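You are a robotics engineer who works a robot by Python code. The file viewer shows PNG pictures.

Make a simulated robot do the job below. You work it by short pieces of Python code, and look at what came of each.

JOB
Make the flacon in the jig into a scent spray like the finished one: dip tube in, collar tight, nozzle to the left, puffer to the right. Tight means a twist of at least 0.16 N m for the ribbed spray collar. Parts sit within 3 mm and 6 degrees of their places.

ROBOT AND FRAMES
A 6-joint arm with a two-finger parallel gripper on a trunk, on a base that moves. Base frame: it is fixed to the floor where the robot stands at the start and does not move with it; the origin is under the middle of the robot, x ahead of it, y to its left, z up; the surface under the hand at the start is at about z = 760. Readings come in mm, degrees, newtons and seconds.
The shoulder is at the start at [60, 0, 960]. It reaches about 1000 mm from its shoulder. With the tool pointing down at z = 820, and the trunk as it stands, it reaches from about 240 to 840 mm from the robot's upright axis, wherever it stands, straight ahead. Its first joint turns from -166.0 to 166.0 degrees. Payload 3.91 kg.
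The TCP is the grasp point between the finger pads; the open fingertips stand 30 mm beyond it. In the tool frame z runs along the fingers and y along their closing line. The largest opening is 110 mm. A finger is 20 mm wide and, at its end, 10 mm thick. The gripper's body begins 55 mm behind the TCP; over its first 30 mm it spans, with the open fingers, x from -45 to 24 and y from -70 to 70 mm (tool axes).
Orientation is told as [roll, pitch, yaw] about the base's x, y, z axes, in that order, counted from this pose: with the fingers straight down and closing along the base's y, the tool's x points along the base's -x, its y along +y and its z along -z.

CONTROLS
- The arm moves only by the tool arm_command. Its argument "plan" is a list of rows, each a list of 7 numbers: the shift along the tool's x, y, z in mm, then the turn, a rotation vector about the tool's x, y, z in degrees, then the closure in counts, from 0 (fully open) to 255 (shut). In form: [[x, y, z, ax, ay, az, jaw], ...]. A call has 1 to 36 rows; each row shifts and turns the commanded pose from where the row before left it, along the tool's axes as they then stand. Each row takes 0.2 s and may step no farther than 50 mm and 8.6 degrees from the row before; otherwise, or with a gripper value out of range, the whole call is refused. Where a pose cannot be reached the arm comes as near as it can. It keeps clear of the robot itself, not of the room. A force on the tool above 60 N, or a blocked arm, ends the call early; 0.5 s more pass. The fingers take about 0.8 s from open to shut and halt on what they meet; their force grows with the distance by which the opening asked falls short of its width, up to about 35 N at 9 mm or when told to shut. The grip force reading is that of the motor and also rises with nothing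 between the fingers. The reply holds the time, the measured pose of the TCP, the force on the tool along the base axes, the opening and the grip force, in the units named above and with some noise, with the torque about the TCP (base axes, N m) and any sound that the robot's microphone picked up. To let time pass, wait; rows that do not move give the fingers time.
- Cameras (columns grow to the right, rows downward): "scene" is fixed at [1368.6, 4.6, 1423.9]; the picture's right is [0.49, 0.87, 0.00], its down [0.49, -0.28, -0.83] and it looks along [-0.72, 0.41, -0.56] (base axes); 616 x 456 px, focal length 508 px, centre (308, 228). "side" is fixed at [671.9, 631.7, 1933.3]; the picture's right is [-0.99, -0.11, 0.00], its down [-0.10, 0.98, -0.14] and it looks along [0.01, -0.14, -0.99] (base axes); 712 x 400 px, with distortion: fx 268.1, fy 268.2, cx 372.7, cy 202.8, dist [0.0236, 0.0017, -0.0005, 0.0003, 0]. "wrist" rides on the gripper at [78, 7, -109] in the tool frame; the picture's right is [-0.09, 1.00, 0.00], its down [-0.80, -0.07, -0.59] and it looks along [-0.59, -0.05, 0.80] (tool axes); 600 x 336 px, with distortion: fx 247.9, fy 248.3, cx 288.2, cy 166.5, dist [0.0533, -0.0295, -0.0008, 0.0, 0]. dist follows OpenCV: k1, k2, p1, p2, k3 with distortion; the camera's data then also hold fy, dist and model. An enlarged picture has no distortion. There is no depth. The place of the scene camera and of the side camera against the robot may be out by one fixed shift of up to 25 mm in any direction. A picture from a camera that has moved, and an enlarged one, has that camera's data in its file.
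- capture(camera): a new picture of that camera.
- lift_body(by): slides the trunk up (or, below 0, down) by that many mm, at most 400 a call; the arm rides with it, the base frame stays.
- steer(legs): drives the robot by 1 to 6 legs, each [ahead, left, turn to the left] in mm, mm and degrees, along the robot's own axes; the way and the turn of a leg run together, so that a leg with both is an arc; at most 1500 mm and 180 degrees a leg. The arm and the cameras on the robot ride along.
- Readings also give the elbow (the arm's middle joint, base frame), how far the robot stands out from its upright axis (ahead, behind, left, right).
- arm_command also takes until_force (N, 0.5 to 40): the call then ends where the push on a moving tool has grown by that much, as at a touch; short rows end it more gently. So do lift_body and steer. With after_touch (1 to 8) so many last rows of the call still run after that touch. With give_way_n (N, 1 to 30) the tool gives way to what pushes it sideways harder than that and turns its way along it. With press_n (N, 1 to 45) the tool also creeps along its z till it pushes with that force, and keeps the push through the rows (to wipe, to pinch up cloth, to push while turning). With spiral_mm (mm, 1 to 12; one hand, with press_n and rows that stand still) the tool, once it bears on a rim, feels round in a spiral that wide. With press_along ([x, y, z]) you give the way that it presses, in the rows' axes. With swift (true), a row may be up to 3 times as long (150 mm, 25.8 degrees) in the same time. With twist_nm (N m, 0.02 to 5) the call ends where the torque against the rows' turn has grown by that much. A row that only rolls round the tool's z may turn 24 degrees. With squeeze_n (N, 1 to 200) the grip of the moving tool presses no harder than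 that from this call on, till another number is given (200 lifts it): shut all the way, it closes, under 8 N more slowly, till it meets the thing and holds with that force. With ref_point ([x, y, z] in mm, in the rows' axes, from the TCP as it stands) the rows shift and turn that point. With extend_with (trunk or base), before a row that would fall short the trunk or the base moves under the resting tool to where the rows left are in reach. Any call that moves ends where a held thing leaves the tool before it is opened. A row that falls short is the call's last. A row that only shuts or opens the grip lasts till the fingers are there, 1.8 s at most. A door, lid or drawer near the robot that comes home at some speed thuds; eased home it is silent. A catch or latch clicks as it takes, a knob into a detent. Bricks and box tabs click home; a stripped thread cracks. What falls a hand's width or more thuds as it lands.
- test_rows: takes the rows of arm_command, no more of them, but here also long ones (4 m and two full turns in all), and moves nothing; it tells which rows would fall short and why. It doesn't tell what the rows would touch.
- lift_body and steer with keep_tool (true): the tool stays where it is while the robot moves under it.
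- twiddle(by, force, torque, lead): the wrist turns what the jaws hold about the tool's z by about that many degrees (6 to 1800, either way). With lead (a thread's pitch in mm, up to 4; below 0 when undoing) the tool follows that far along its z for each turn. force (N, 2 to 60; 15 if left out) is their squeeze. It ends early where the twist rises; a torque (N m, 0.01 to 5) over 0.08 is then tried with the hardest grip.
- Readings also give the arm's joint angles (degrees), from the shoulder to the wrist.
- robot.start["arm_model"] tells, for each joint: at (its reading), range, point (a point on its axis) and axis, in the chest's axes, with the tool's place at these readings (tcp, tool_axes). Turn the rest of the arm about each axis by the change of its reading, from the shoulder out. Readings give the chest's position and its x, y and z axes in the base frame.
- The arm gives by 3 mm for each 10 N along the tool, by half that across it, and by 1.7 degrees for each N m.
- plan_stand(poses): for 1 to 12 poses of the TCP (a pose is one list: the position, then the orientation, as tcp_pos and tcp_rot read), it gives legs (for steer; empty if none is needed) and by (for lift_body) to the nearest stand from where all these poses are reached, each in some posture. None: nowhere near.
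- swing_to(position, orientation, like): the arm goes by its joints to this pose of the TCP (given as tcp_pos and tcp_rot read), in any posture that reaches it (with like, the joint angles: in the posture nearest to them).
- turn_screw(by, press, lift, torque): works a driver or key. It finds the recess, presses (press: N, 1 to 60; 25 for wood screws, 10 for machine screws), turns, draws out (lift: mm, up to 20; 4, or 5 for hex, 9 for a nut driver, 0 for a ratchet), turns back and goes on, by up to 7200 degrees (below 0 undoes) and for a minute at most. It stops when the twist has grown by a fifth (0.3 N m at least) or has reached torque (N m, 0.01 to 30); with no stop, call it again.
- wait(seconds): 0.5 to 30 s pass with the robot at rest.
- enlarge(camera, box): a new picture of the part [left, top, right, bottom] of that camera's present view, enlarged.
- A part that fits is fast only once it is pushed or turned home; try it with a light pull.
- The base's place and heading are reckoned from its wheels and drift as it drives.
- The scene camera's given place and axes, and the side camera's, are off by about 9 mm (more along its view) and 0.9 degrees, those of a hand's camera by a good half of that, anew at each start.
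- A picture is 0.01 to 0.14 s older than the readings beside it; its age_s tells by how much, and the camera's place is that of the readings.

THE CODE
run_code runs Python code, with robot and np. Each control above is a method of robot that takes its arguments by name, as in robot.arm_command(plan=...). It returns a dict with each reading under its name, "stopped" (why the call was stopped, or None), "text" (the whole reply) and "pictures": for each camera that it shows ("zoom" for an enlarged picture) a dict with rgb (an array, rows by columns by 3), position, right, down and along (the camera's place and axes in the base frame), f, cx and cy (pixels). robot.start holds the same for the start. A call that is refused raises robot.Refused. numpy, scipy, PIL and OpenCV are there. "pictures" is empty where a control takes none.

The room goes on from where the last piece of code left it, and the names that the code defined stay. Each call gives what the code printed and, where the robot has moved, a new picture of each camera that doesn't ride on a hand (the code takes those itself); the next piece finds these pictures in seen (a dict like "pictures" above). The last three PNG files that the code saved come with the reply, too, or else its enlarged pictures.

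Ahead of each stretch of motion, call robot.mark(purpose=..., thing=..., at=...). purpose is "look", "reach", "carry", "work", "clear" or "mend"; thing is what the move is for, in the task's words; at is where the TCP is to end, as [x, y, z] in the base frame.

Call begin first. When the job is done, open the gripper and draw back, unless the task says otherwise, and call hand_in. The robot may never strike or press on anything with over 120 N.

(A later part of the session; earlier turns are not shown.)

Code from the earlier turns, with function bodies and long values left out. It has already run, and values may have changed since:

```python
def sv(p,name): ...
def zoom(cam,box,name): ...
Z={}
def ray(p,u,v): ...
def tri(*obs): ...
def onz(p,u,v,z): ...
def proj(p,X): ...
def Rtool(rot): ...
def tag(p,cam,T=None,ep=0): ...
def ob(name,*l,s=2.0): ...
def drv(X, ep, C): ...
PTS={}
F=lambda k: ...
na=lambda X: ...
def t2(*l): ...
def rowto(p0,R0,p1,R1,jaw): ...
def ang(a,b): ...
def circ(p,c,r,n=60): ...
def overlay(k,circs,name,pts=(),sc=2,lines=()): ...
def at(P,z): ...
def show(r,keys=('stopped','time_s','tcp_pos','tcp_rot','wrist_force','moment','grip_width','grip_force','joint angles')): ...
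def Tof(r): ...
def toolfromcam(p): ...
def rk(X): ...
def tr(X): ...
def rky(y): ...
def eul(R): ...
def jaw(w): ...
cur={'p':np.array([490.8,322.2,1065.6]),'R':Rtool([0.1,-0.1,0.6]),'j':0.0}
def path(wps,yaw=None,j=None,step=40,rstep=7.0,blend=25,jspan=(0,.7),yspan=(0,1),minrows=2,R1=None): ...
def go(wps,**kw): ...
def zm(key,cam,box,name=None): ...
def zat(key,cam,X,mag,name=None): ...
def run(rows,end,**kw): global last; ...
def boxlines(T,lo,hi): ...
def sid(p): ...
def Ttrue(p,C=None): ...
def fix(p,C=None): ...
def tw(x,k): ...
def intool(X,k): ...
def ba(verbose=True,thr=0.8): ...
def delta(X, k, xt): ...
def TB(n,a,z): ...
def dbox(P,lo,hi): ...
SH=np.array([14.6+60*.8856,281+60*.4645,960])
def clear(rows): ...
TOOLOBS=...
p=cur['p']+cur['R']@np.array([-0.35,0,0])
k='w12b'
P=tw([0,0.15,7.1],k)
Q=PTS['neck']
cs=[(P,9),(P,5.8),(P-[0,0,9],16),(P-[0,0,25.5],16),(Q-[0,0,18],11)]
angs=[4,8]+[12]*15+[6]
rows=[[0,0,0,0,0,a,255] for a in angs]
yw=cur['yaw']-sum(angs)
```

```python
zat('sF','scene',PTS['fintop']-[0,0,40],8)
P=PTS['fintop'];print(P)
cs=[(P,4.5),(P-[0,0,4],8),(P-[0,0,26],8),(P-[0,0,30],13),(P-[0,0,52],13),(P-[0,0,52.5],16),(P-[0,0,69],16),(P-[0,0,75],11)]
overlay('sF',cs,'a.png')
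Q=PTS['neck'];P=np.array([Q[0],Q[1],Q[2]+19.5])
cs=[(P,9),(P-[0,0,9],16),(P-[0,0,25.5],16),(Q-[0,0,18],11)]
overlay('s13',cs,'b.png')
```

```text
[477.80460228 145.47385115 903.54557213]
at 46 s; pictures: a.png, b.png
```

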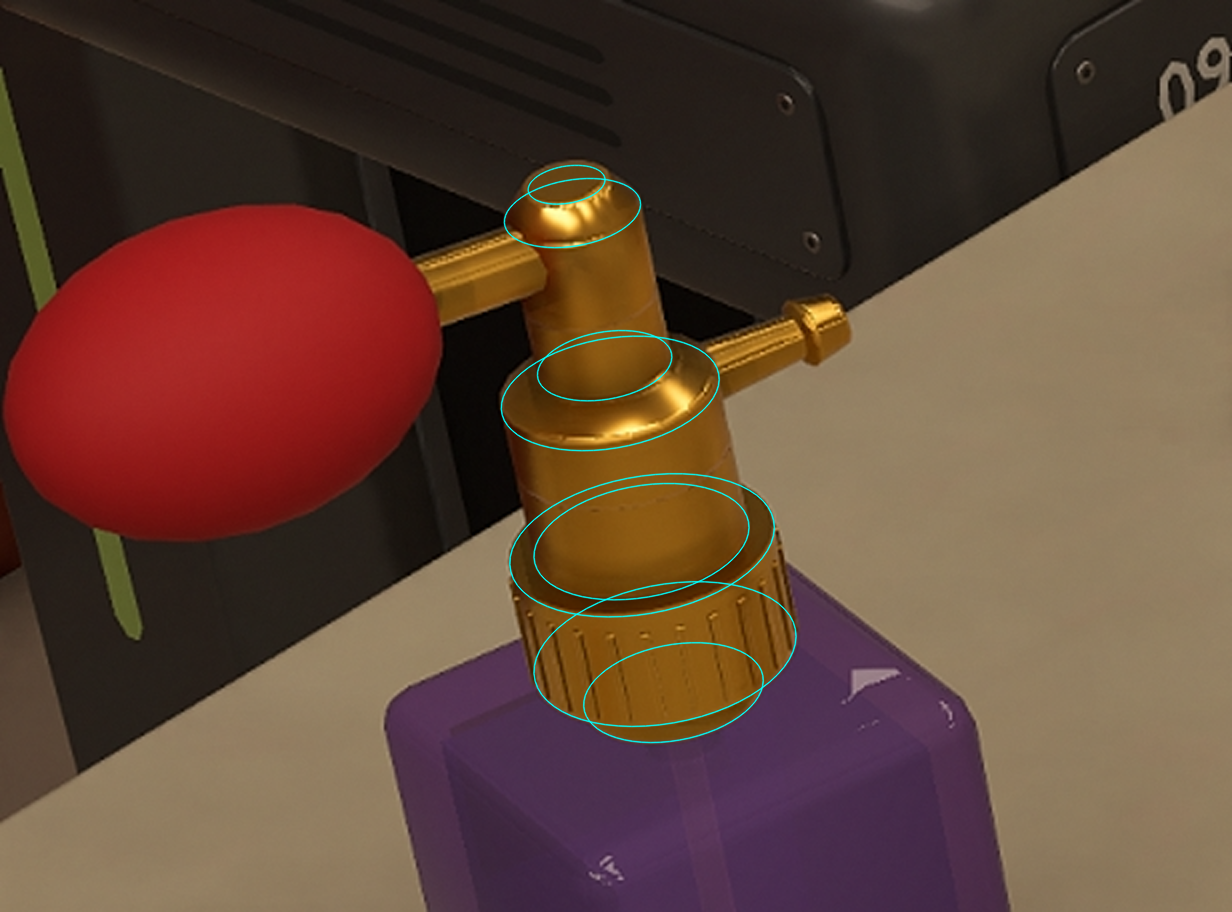

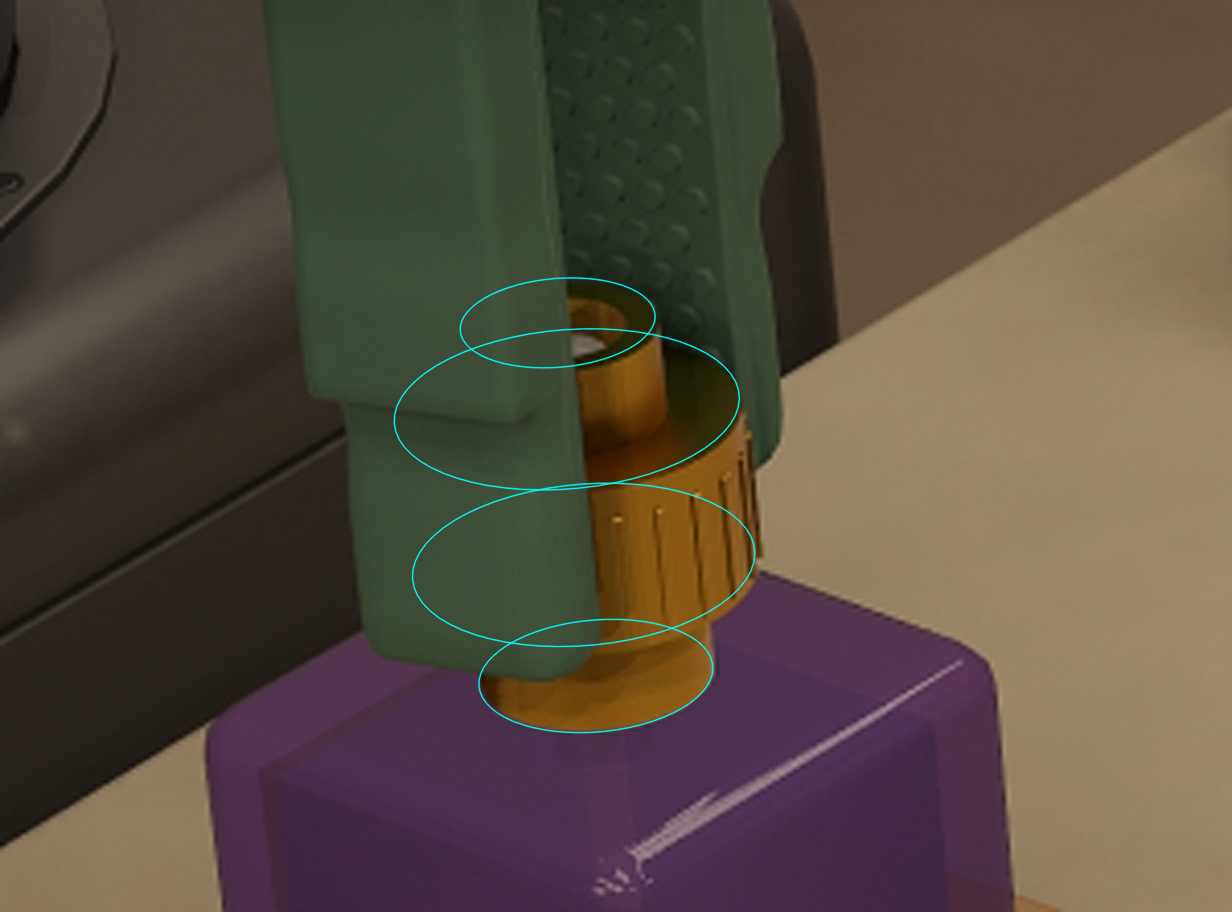

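```python
r=robot.twiddle(by=900,force=15,torque=0.23,lead=3);last=r
print(r['text'])
zat('w14','wrist',PTS['neck']+[0,0,0],4,'a.png')
zm('s14','scene',[200,155,250,192],'b.png')
```

```text
time_s: 106.1
tcp_pos: [358.5, 346.4, 874.2]
tcp_rot: [0.4, 0.0, -128.2]
wrist_force: [0.5, -0.5, -0.5]
mean force: [0.05, -0.2, 0.13]
moment: [0.06, -0.01, 0.03]
grip_width: 48.2
grip_force: 0.0
joint angles: [7.3, 18.3, 0.0, 120.8, -0.5, 40.7, 148.9]
elbow: [148.4, 340.7, 1383.5]
trunk travel left (down, up): [-375.0, 165.0]
robot x, y, heading: [15.8, 282.0, 27.9]
stands out: [436.0, 280.0, 280.0, 280.0]
chest position: [12.7, 283.0, 960.4]
chest axes: [[0.8856, 0.4645, -0.0004], [-0.4645, 0.8856, 0.0002], [0.0004, 0.0, 1.0]]
fingers rolled: 890.0
strokes: 6
at 106 s; pictures: scene, side, a.png, b.png
```

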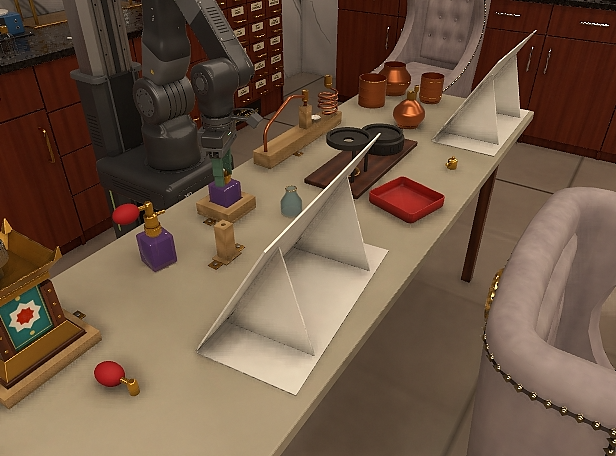

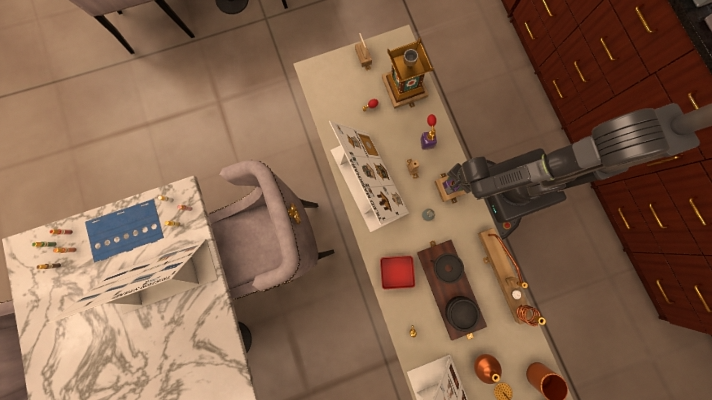

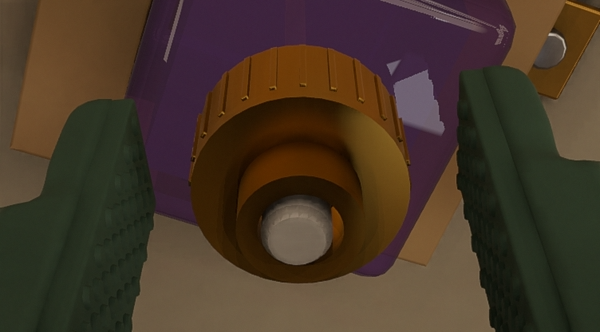

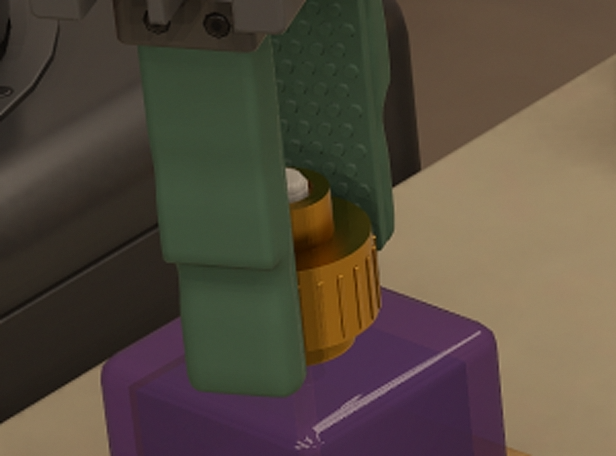

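```python
Q=PTS['neck'];P=np.array([Q[0],Q[1],Q[2]+14.2])
cs=[(P,9),(P-[0,0,9],16),(P-[0,0,25.5],16),(Q-[0,0,18],11)]
overlay('s14',cs,'a.png')
r=robot.twiddle(by=400,force=15,torque=0.23,lead=2);last=r
print(r['text'])
zat('w15','wrist',PTS['neck']+[0,0,0],4,'b.png')
zm('s15','scene',[200,155,250,192]);overlay('s15',cs,'c.png')
```

```text
time_s: 140.2
tcp_pos: [358.1, 346.6, 873.6]
tcp_rot: [0.0, 0.1, 16.8]
wrist_force: [-0.2, -0.1, -0.1]
mean force: [-0.03, -0.29, 0.09]
moment: [0.02, 0.0, 0.01]
grip_width: 48.5
grip_force: 0.0
joint angles: [7.6, 18.5, 0.0, 120.6, 0.0, 40.9, 3.2]
elbow: [148.8, 338.9, 1386.6]
trunk travel left (down, up): [-375.0, 165.0]
robot x, y, heading: [15.8, 282.0, 27.9]
stands out: [396.0, 280.0, 280.0, 280.0]
chest position: [12.6, 283.0, 960.4]
chest axes: [[0.8856, 0.4645, -0.0003], [-0.4645, 0.8856, 0.0002], [0.0004, 0.0, 1.0]]
fingers rolled: 189.0
strokes: 4
stopped: the twist at the wrist rose to the torque asked for
at 140 s; pictures: scene, side, a.png, b.png, c.png
```

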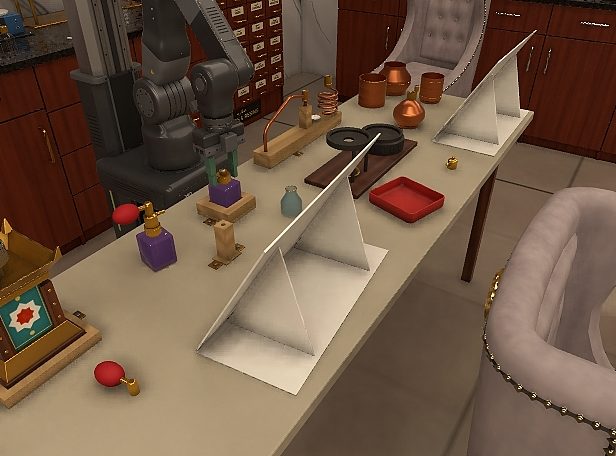

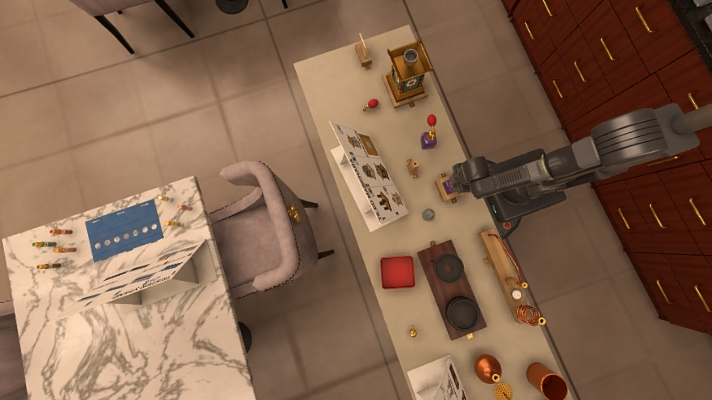

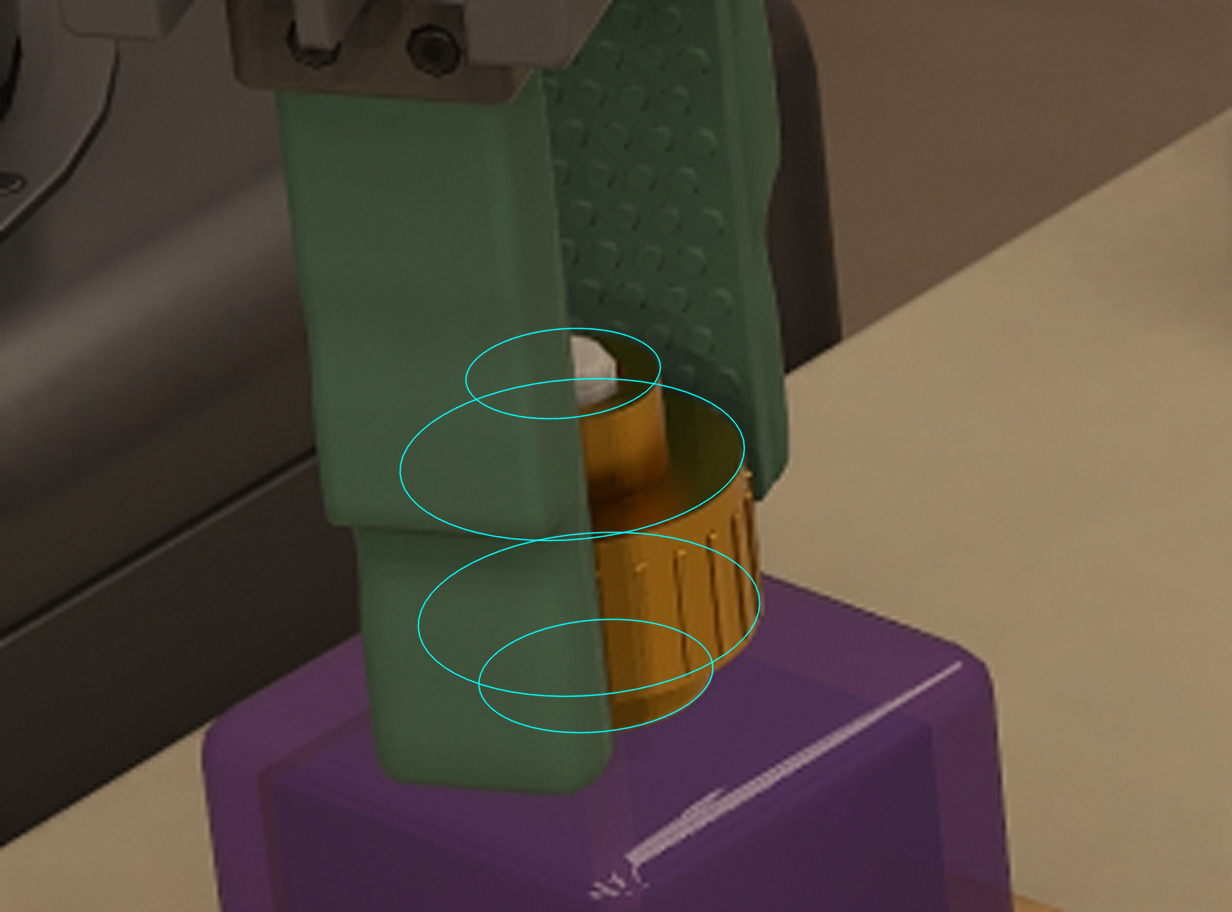

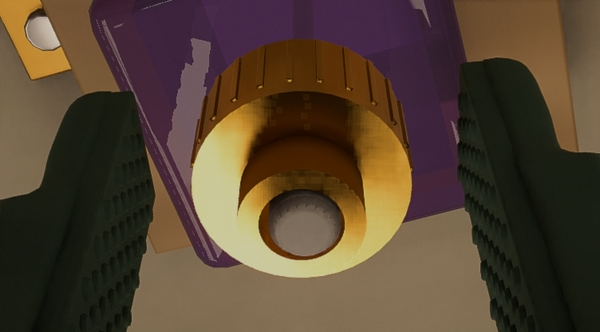

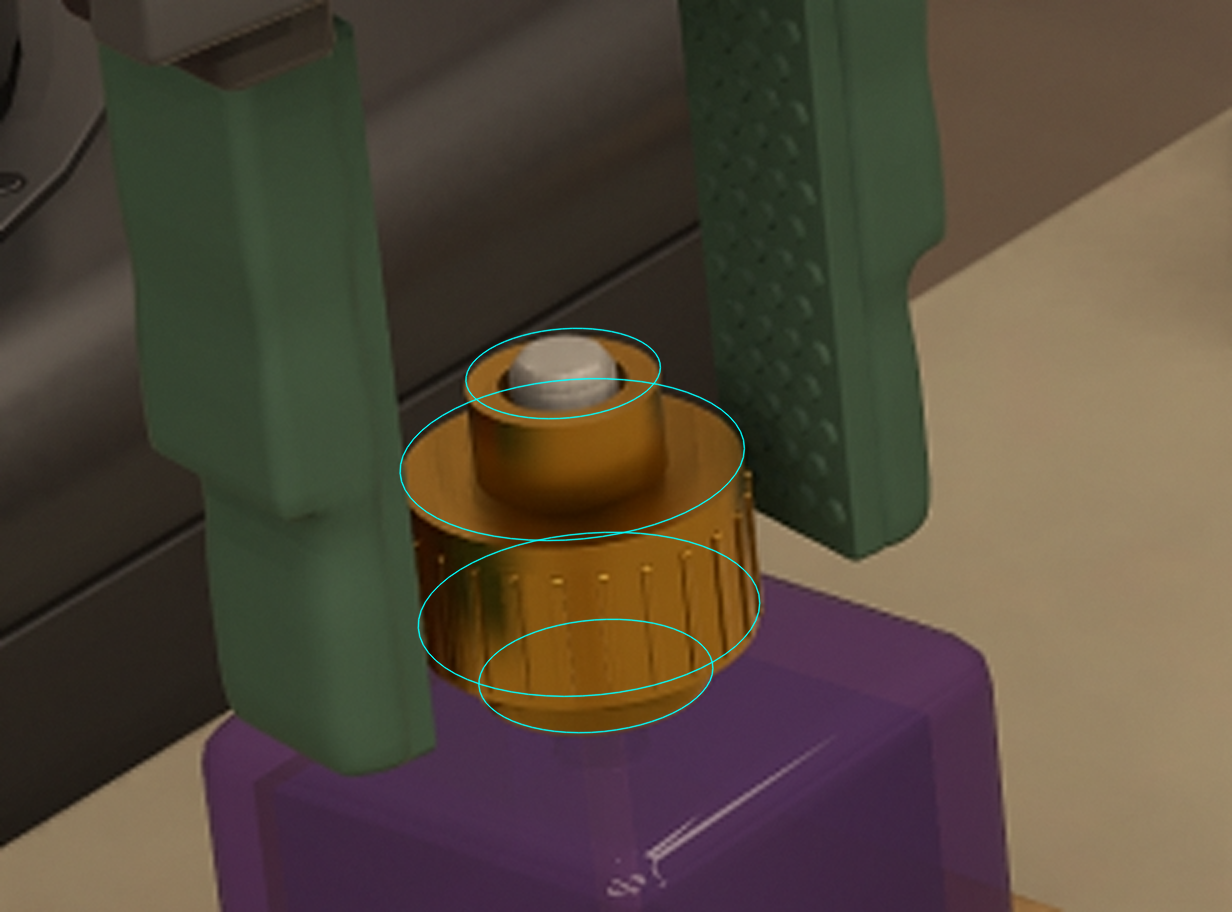

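```python
c=toolfromcam(robot.capture(camera='wrist')['pictures']['wrist']);print(c[0],eul(c[1]))
cur.update(p=np.array([359.0,346.0,873.3]),R=Rtool([0,0,16.9]),yaw=16.9,j=jaw(48.5))
zm('sc2','scene',[410,15,570,175],'a.png');zm('dc2','side',[370,310,510,399],'b.png')
print(na(onz(F('0_scene'),433,141,760)),na(onz(F('0_scene'),496,155,760)))
zat('sN','scene',PTS['noztop']-[0,0,15],8,'c.png')
NZ=rk(PTS['noztop']);print(NZ,np.linalg.norm((NZ-SH)[:2]),ang(PTS['noztop'],PTS['noztip']))
p=cur['p']
rows,end=path([[p[0],p[1],965],[440,800,980],[NZ[0],NZ[1],905],[NZ[0],NZ[1],842]],yaw=rky(102.3),yspan=(.1,.85),j=jaw(46),blend=[45,70,40],step=44)
print(len(rows),robot.test_rows(plan=rows)['text'])
```

```text
[358.91661676 347.60512661 872.869133  ] [1.31479992e-01 1.10865379e-02 1.67465326e+01]
(746, 791, 760) (936, 800, 760)
[457.95975441 975.49020555 791.63936878] 772.4358076568259 (-77.8, 31.0)
21 every row is in reach
at 140 s; pictures: scene, side, a.png, b.png, c.png
```

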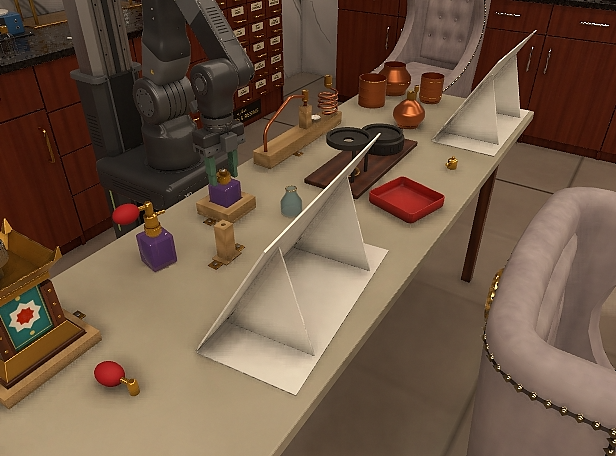

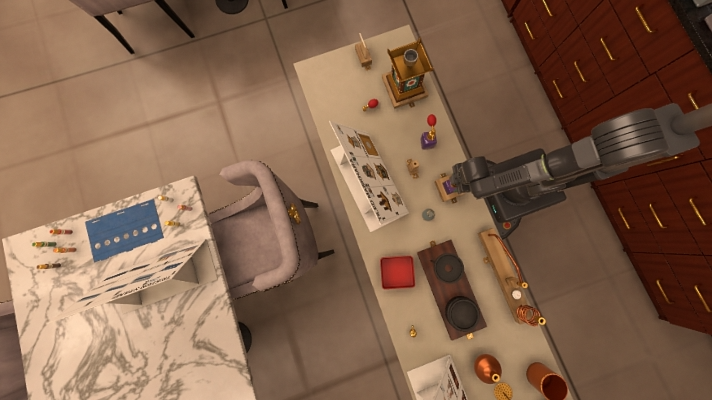

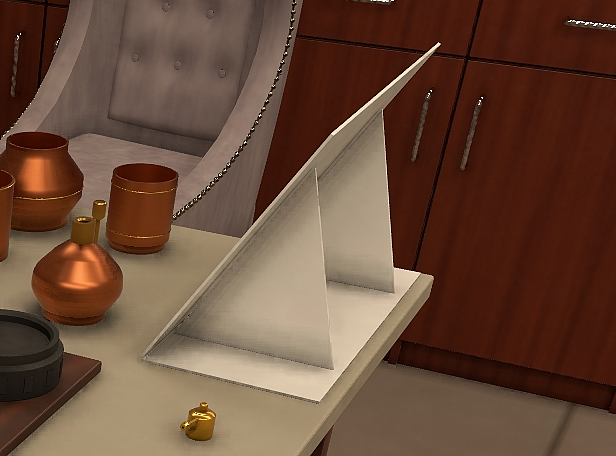

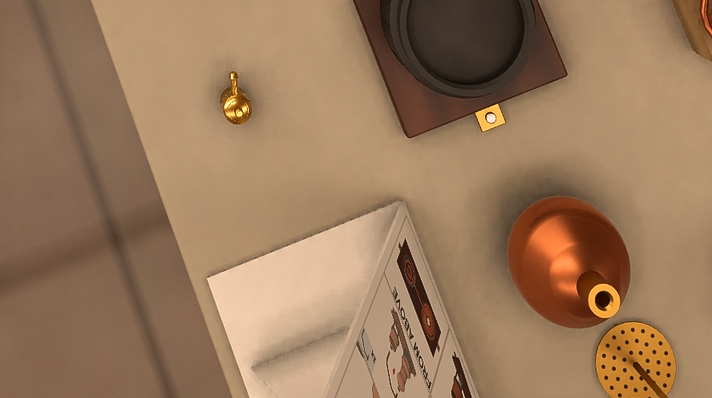

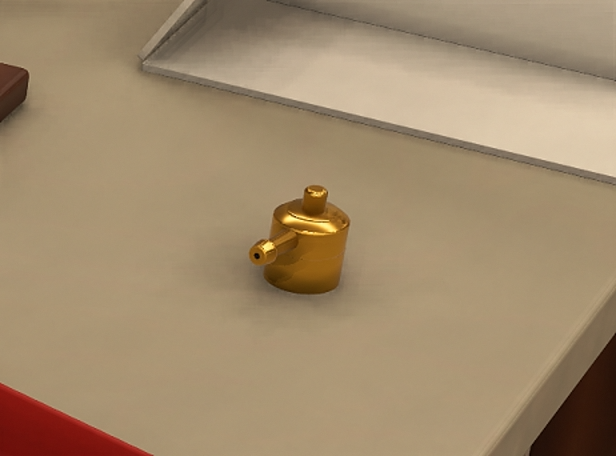

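```python
robot.mark(purpose='reach',thing='nozzle',at=[float(NZ[0]),float(NZ[1]),795.])
r=run(rows,end)
zat('w16','wrist',PTS['noztop']-[0,0,8],3.2,'a.png')
zat('s16','scene',PTS['noztop']+[0,0,10],8,'b.png')
zat('s16n','scene',PTS['neck']-[0,0,30],6)
zat('d16n','side',PTS['neck']-[0,0,30],6,'c.png')
```

```text
{'stopped': None, 'time_s': 145.7, 'tcp_pos': [458.2, 977.2, 841.7], 'tcp_rot': [-0.2, 0.0, 102.7], 'wrist_force': [-1.3, -0.2, -1.3], 'moment': [0.0, -0.01, 0.0], 'grip_width': 46.1, 'grip_force': 0.1, 'joint angles': [-36.7, 77.5, 0.0, 12.9, -0.1, 89.4, -38.4]}
 cmd [458.  975.5 842. ] [  0.    0.  102.8]  cam-derived [458.9 977.8 840.7] [-6.0000e-02 -1.0000e-02  1.0278e+02]
 | ["joints allow a turn about the tool's z of: [210.0, -130.0]"]
at 146 s; pictures: scene, side, a.png, b.png, c.png
```

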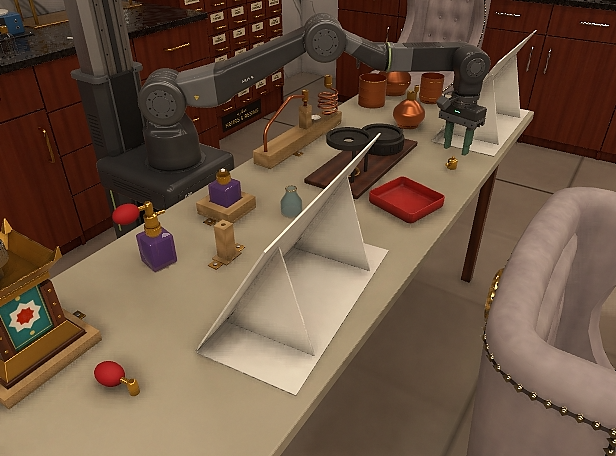

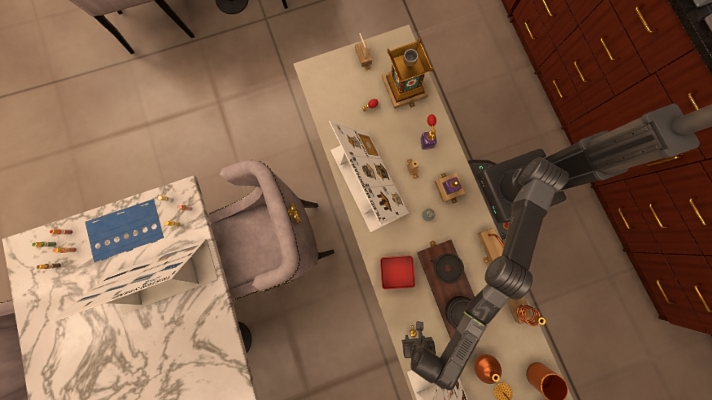

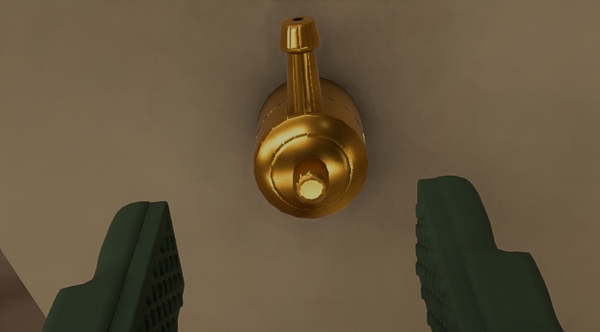

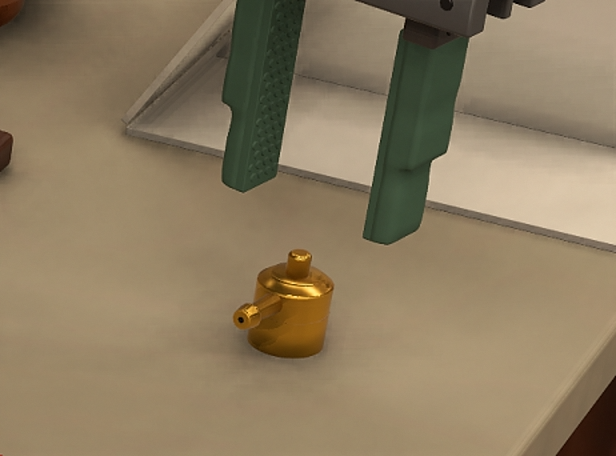

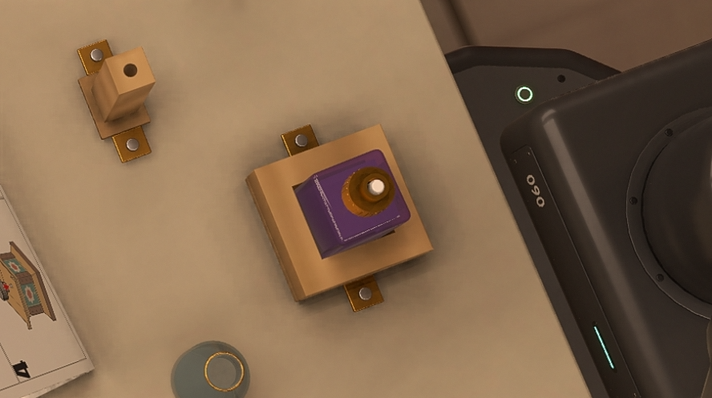

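```python
zat('w16b','wrist',PTS['noztop']+[3,-12,-8],4)
ob('noztop',('w16',311,189),('s16',299,255),s=1.5);ob('noztip',('w16',298,18),('s16',241,320),s=1.5)
TOOLOBS+=[((8.8,-23.7,30),'w16',167,202,3),((8.8,23.7,30),'w16',418,180,3),((8.8,23.7,30),'s16',244,192,2),((-8.8,23.7,30),'s16',277,175,2),((8.8,-23.7,30),'s16',363,237,2)]
ob('jscrR',('d16n',301,140));ob('jscrL',('d16n',364,294));ob('scrL',('d16n',132,145));ob('scrR',('d16n',96,55));ob('vase',('d16n',224,372))
ob('n_knob',('d16n',376,187),('s15',283,175))
ba()
a,b=intool(PTS['noztop'],'w16'),intool(PTS['noztip'],'w16');print(a,b,ang(a,b),ang(PTS['noztop'],PTS['noztip']))
P=PTS['noztop'];cs=[(P,3.5),(P-[0,0,7],3.5),(P-[0,0,7],9),(P-[0,0,11],13),(P-[0,0,33],13)]
ls=[(PTS['noztip'],[P[0],P[1],PTS['noztip'][2]])]
overlay('w16b',cs,'a.png',lines=ls);overlay('s16',cs,'b.png',lines=ls)
def sq(c,h,z,a):
    pts=[np.array([c[0],c[1],z])+h*np.sqrt(2)*np.array([np.cos(np.radians(a+45+90*i)),np.sin(np.radians(a+45+90*i)),0]) for i in range(5)]
    return list(zip(pts[:-1],pts[1:]))
zat('d16m','side',PTS['neck']-[0,0,30],11)
overlay('d16m',[],'c.png',lines=sq(PTS['neck'],24,836.4,26.8)+sq(PTS['neck'],49,790,26.8))
```

```text
scene [-5.72, -7.29, -7.9, -0.06, 0.14, -0.23]
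side [2.72, -9.88, 15.67, -0.16, 0.01, 0.54]
wrist [-2.48, -0.32, 1.23, 0.61, -0.21, 0.65]
drv [-0.01  1.1  -0.57] cost 34.3 n 324
{'collar': [537.6, 19.0, 783.9], 'fintop': [477.9, 145.4, 903.6], 'n_collar': [621.8, 39.0, 784.8], 'n_knob': [362.1, 345.5, 870.9], 'neck': [361.9, 344.9, 854.5], 'noztip': [472.2, 942.5, 776.8], 'noztop': [465.4, 973.3, 791.0], 'pufbulb': [746.2, -10.3, 777.1], 'puftop': [783.7, 16.4, 784.0], 'scrL': [515.4, 307.4, 763.8]}
[('cardR', 'd_card', [-0.6, 0.9]), ('vase', 'd_card', [-0.2, 1.4]), ('jscrL', 'd_fla', [-1.1, -0.1]), ('n_collar', 'd8c', [0.1, -1.3]), ('fintop', 'd8c', [-0.9, -0.6]), ((-8.8, -55.7, 30.0), 'w_fL', [-0.3, -1.5]), ((8.8, 63.0, 30.0), 'd_fla', [-1.4, -1.5]), ((8.8, 15.7, 30.0), 's3', [0.8, -1.2]), ((-8.8, 26.7, 30.0), 's7', [-1.0, -1.0]), ((-8.8, 23.7, 30.0), 's16', [-0.9, 0.6])]
[-0.24  3.59 49.51] [31.29  3.41 63.72] (-0.3, 31.5) (-77.4, 31.5)
at 146 s; pictures: a.png, b.png, c.png
```

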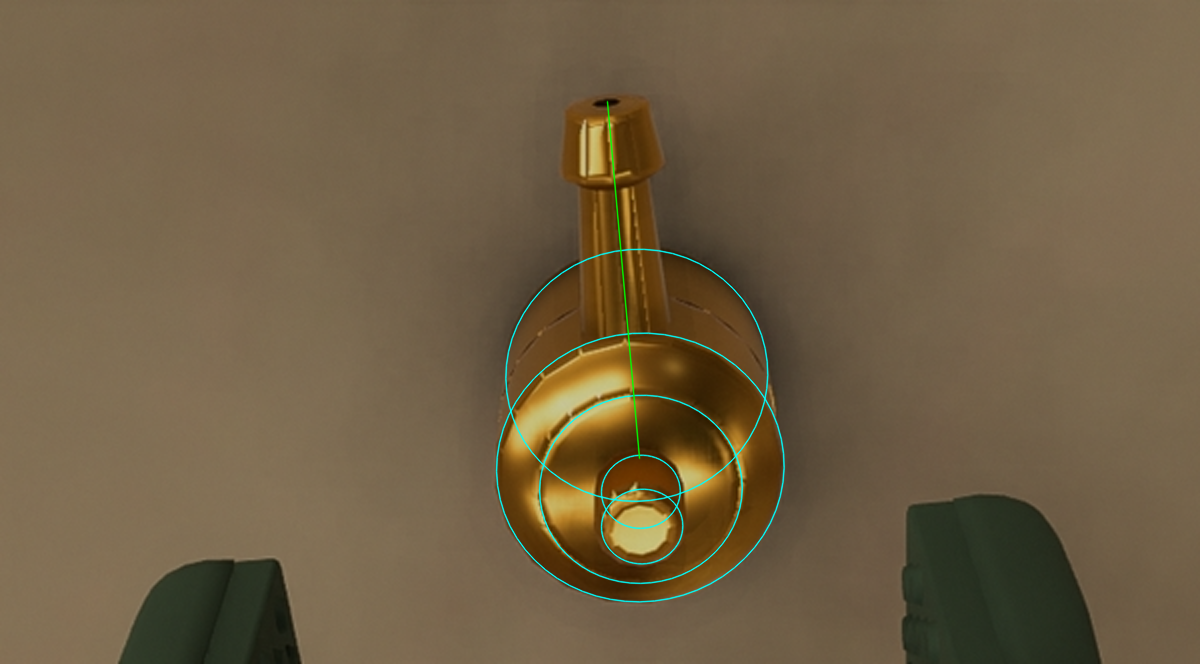

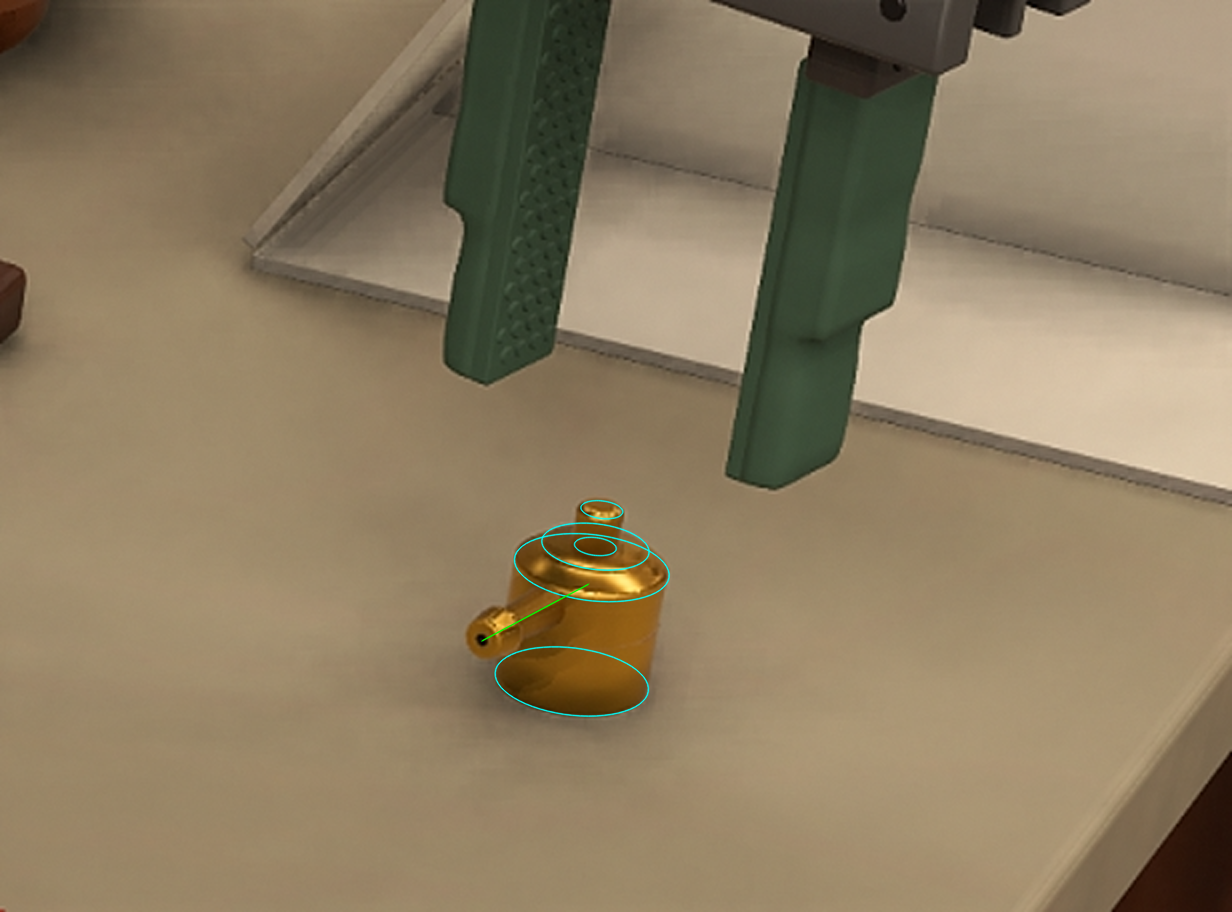

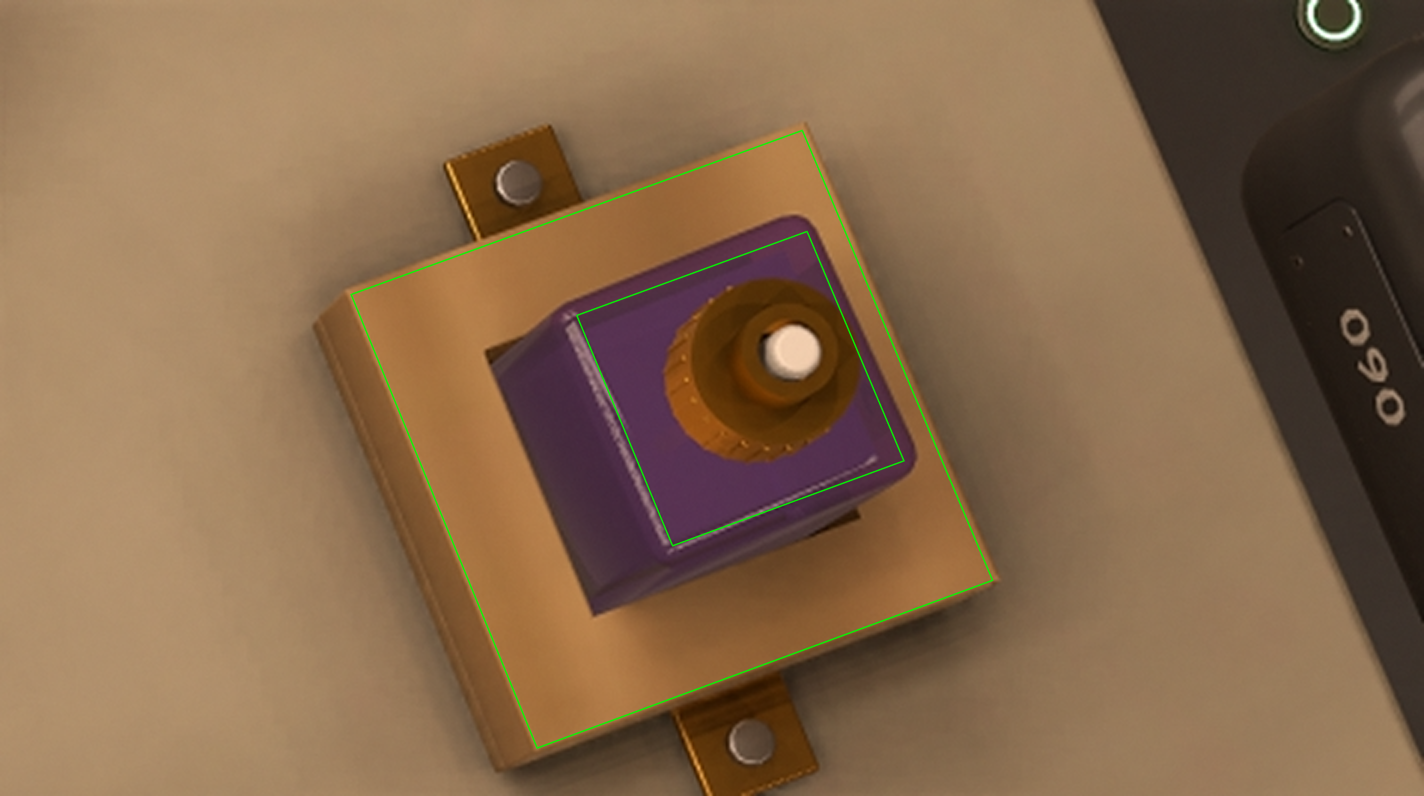

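```python
d=delta(PTS['noztop']-[0,0,28.5],'w16',[0,0,30]);print(d)
tgt=cur['p']+d
rows,end=path([[tgt[0],tgt[1],tgt[2]+28],tgt],step=13,blend=10)
r=run(rows,end)
zat('s17a','scene',PTS['noztop'],8)
chk=np.abs(Z['s17a']['rgb'].astype(int)).mean()
sv(Z['s17a'],'a.png');zat('w17a','wrist',PTS['noztop']+[2,-8,-12],3,'b.png')
```

```text
[ -3.5339657   -0.55379336 -48.01815908]
{'stopped': None, 'time_s': 147.6, 'tcp_pos': [455.4, 977.5, 794.6], 'tcp_rot': [-0.2, 0.0, 102.7], 'wrist_force': [0.0, 0.0, 0.1], 'moment': [0.01, -0.04, 0.01], 'grip_width': 46.1, 'grip_force': 0.1, 'joint angles': [-36.9, 79.4, 0.0, 16.6, -0.1, 83.8, -38.2]}
 cmd [454.4 974.9 794. ] [  0.    0.  102.8]  cam-derived [454.5 976.6 793.7] [-1.8000e-01 -1.0000e-01  1.0284e+02]
 | ["joints allow a turn about the tool's z of: [210.0, -130.0]"]
at 148 s; pictures: scene, side, a.png, b.png
```

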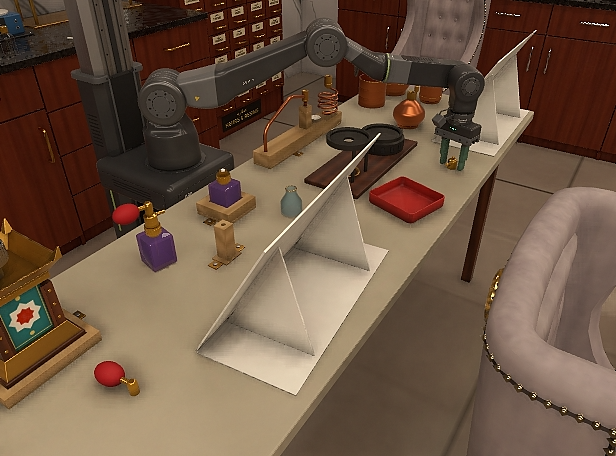

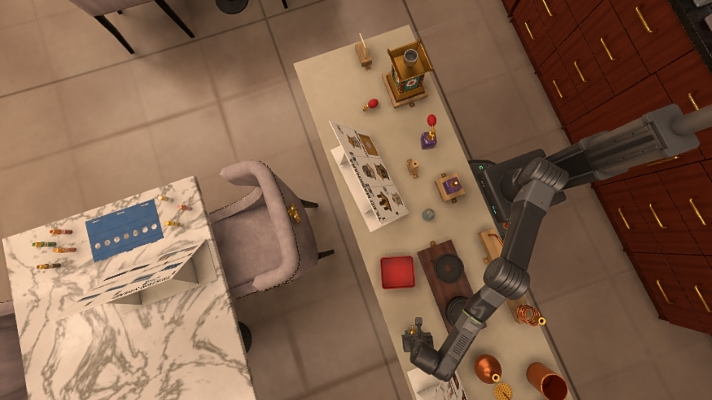

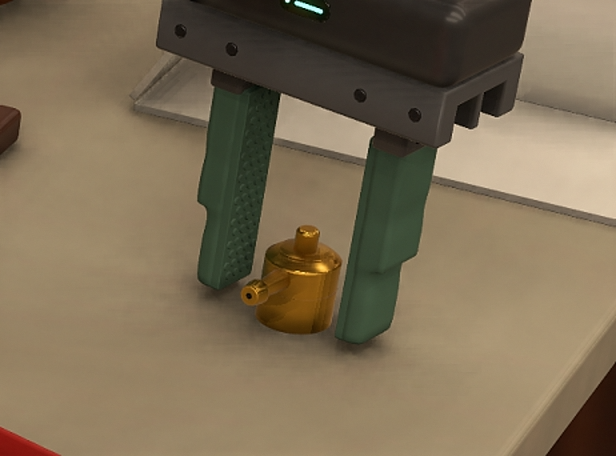

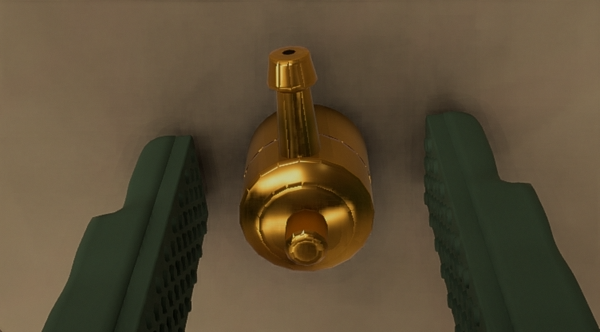

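```python
r=run([[0,0,0,0,0,0,255]],{'j':255},squeeze_n=200)
zat('w17','wrist',PTS['noztop']+[2,-8,-12],3)
if 22<r['grip_width']<27:
    robot.mark(purpose='carry',thing='nozzle',at=[359.,346.,894.])
    p=cur['p'].copy()
    rows,end=path([[p[0],p[1],895],[438,800,980],[359,346,975],[359,346,915]],yaw=rky(-63.5),yspan=(.06,.96),blend=[45,70,40],step=44,rstep=8.3)
    print(len(rows),clear(rows),robot.test_rows(plan=rows)['text'])
    r=run(rows,end)
    zat('w18','wrist',PTS['neck']+[-4,8,30],3,'a.png')
    zat('s18','scene',PTS['neck']+[0,0,25],8,'b.png')
    sv(Z['w17'],'c.png')
```

```text
{'stopped': None, 'time_s': 148.5, 'tcp_pos': [454.9, 976.3, 794.8], 'tcp_rot': [-0.1, 0.1, 102.7], 'wrist_force': [0.2, 0.0, -0.5], 'moment': [-0.01, 0.0, -0.01], 'grip_width': 24.7, 'grip_force': 35.5, 'joint angles': [-37.0, 79.4, 0.0, 16.5, -0.1, 84.0, -38.2]}
 cmd [454.4 974.9 794. ] [  0.    0.  102.8]  cam-derived [455.4 977.2 793.5] [-2.000e-02  1.500e-01  1.027e+02]
 | ['mean force: [0.18, 0.2, 0.04]', "joints allow a turn about the tool's z of: [210.0, -130.0]"]
25 {} every row is in reach
{'stopped': None, 'time_s': 154.4, 'tcp_pos': [358.1, 346.8, 913.7], 'tcp_rot': [-0.2, 0.0, -62.6], 'wrist_force': [-0.3, -0.7, -0.6], 'moment': [0.02, 0.0, -0.01], 'grip_width': 24.7, 'grip_force': 35.2, 'joint angles': [7.6, 12.6, 0.0, 117.7, -0.1, 49.9, 82.9]}
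 cmd [359. 346. 915.] [  0.     0.   -62.93]  cam-derived [357.8 346.6 914.1] [ -0.15  -0.07 -62.72]
 | ["joints allow a turn about the tool's z of: [90.0, -250.0]"]
at 154 s; pictures: scene, side, a.png, b.png, c.png
```

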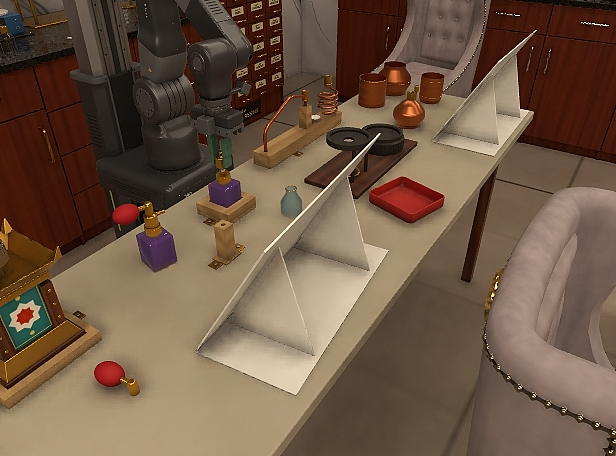

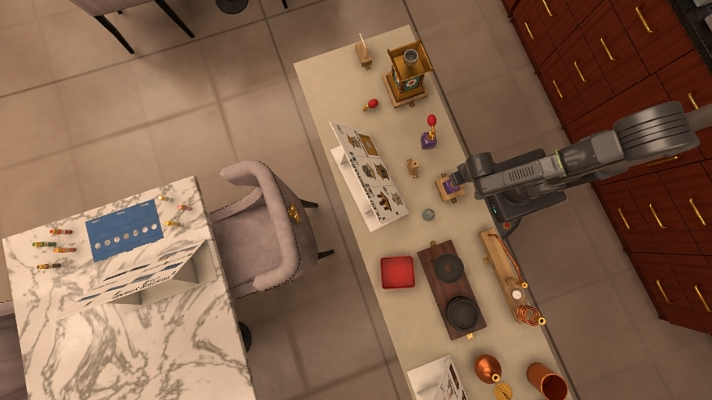

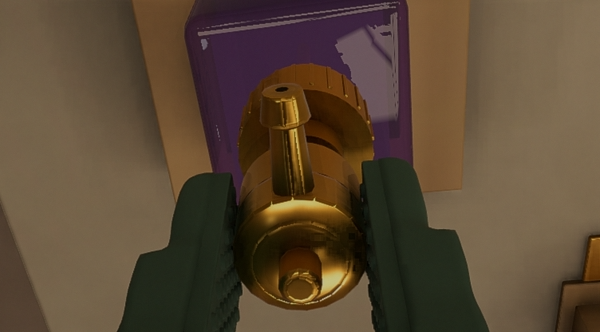

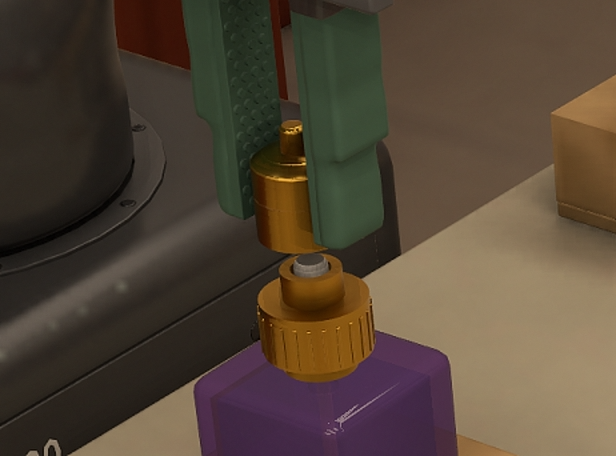

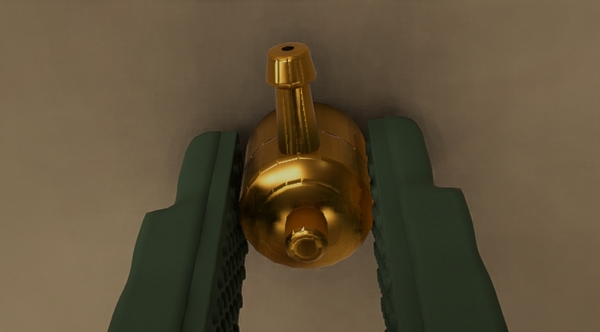

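```python
k='w18'
def ontool(k,u,v,z):
    o,dv=ray(F(k),u,v);t,R=Ttrue(Z[k]);ol=R.T@(o-t);dl=R.T@dv;return ol+dl*(z-ol[2])/dl[2]
pin,e=tri((F('w18'),300.5,290),(F('s18'),291,125));print('pin',pin,e,intool(pin,k))
a=intool(pin,k);b=ontool(k,282,89,a[2]+14.2);print('tip in tool',b,ang(a,b),'world',ang(tw(a,k),tw(b,k)))
f=F(k)
print('flacon edges',ang(onz(f,199,32,835),onz(f,393,4,835)),ang(onz(f,393,10,835),onz(f,397,115,835)),'jig',ang(onz(f,133,0,790),onz(f,174,199,790)),ang(onz(f,471,0,790),onz(f,462,189,790)))
Q=PTS['neck']+[0,0,13.5];P=pin
cs=[(P,3.5),(P-[0,0,11],13),(P-[0,0,33],13),(Q,9),(Q-[0,0,9],9),(Q-[0,0,9],16),(Q-[0,0,25.5],16)]
overlay('w18',cs,'a.png');overlay('s18',cs,'b.png');print(P-Q)
```

```text
pin [361.8 343.5 913.2] [0.2, 0.2] [-0.8   0.2   0.92]
tip in tool [30.73707897 -0.25687996 15.12      ] (-0.8, 31.5) world (117.6, 31.5)
flacon edges (29.1, 47.6) (-62.0, 26.6) jig (-63.7, 66.9) (-63.4, 62.6)
[-0.13578072 -1.40426686 45.24465359]
at 154 s; pictures: a.png, b.png
```

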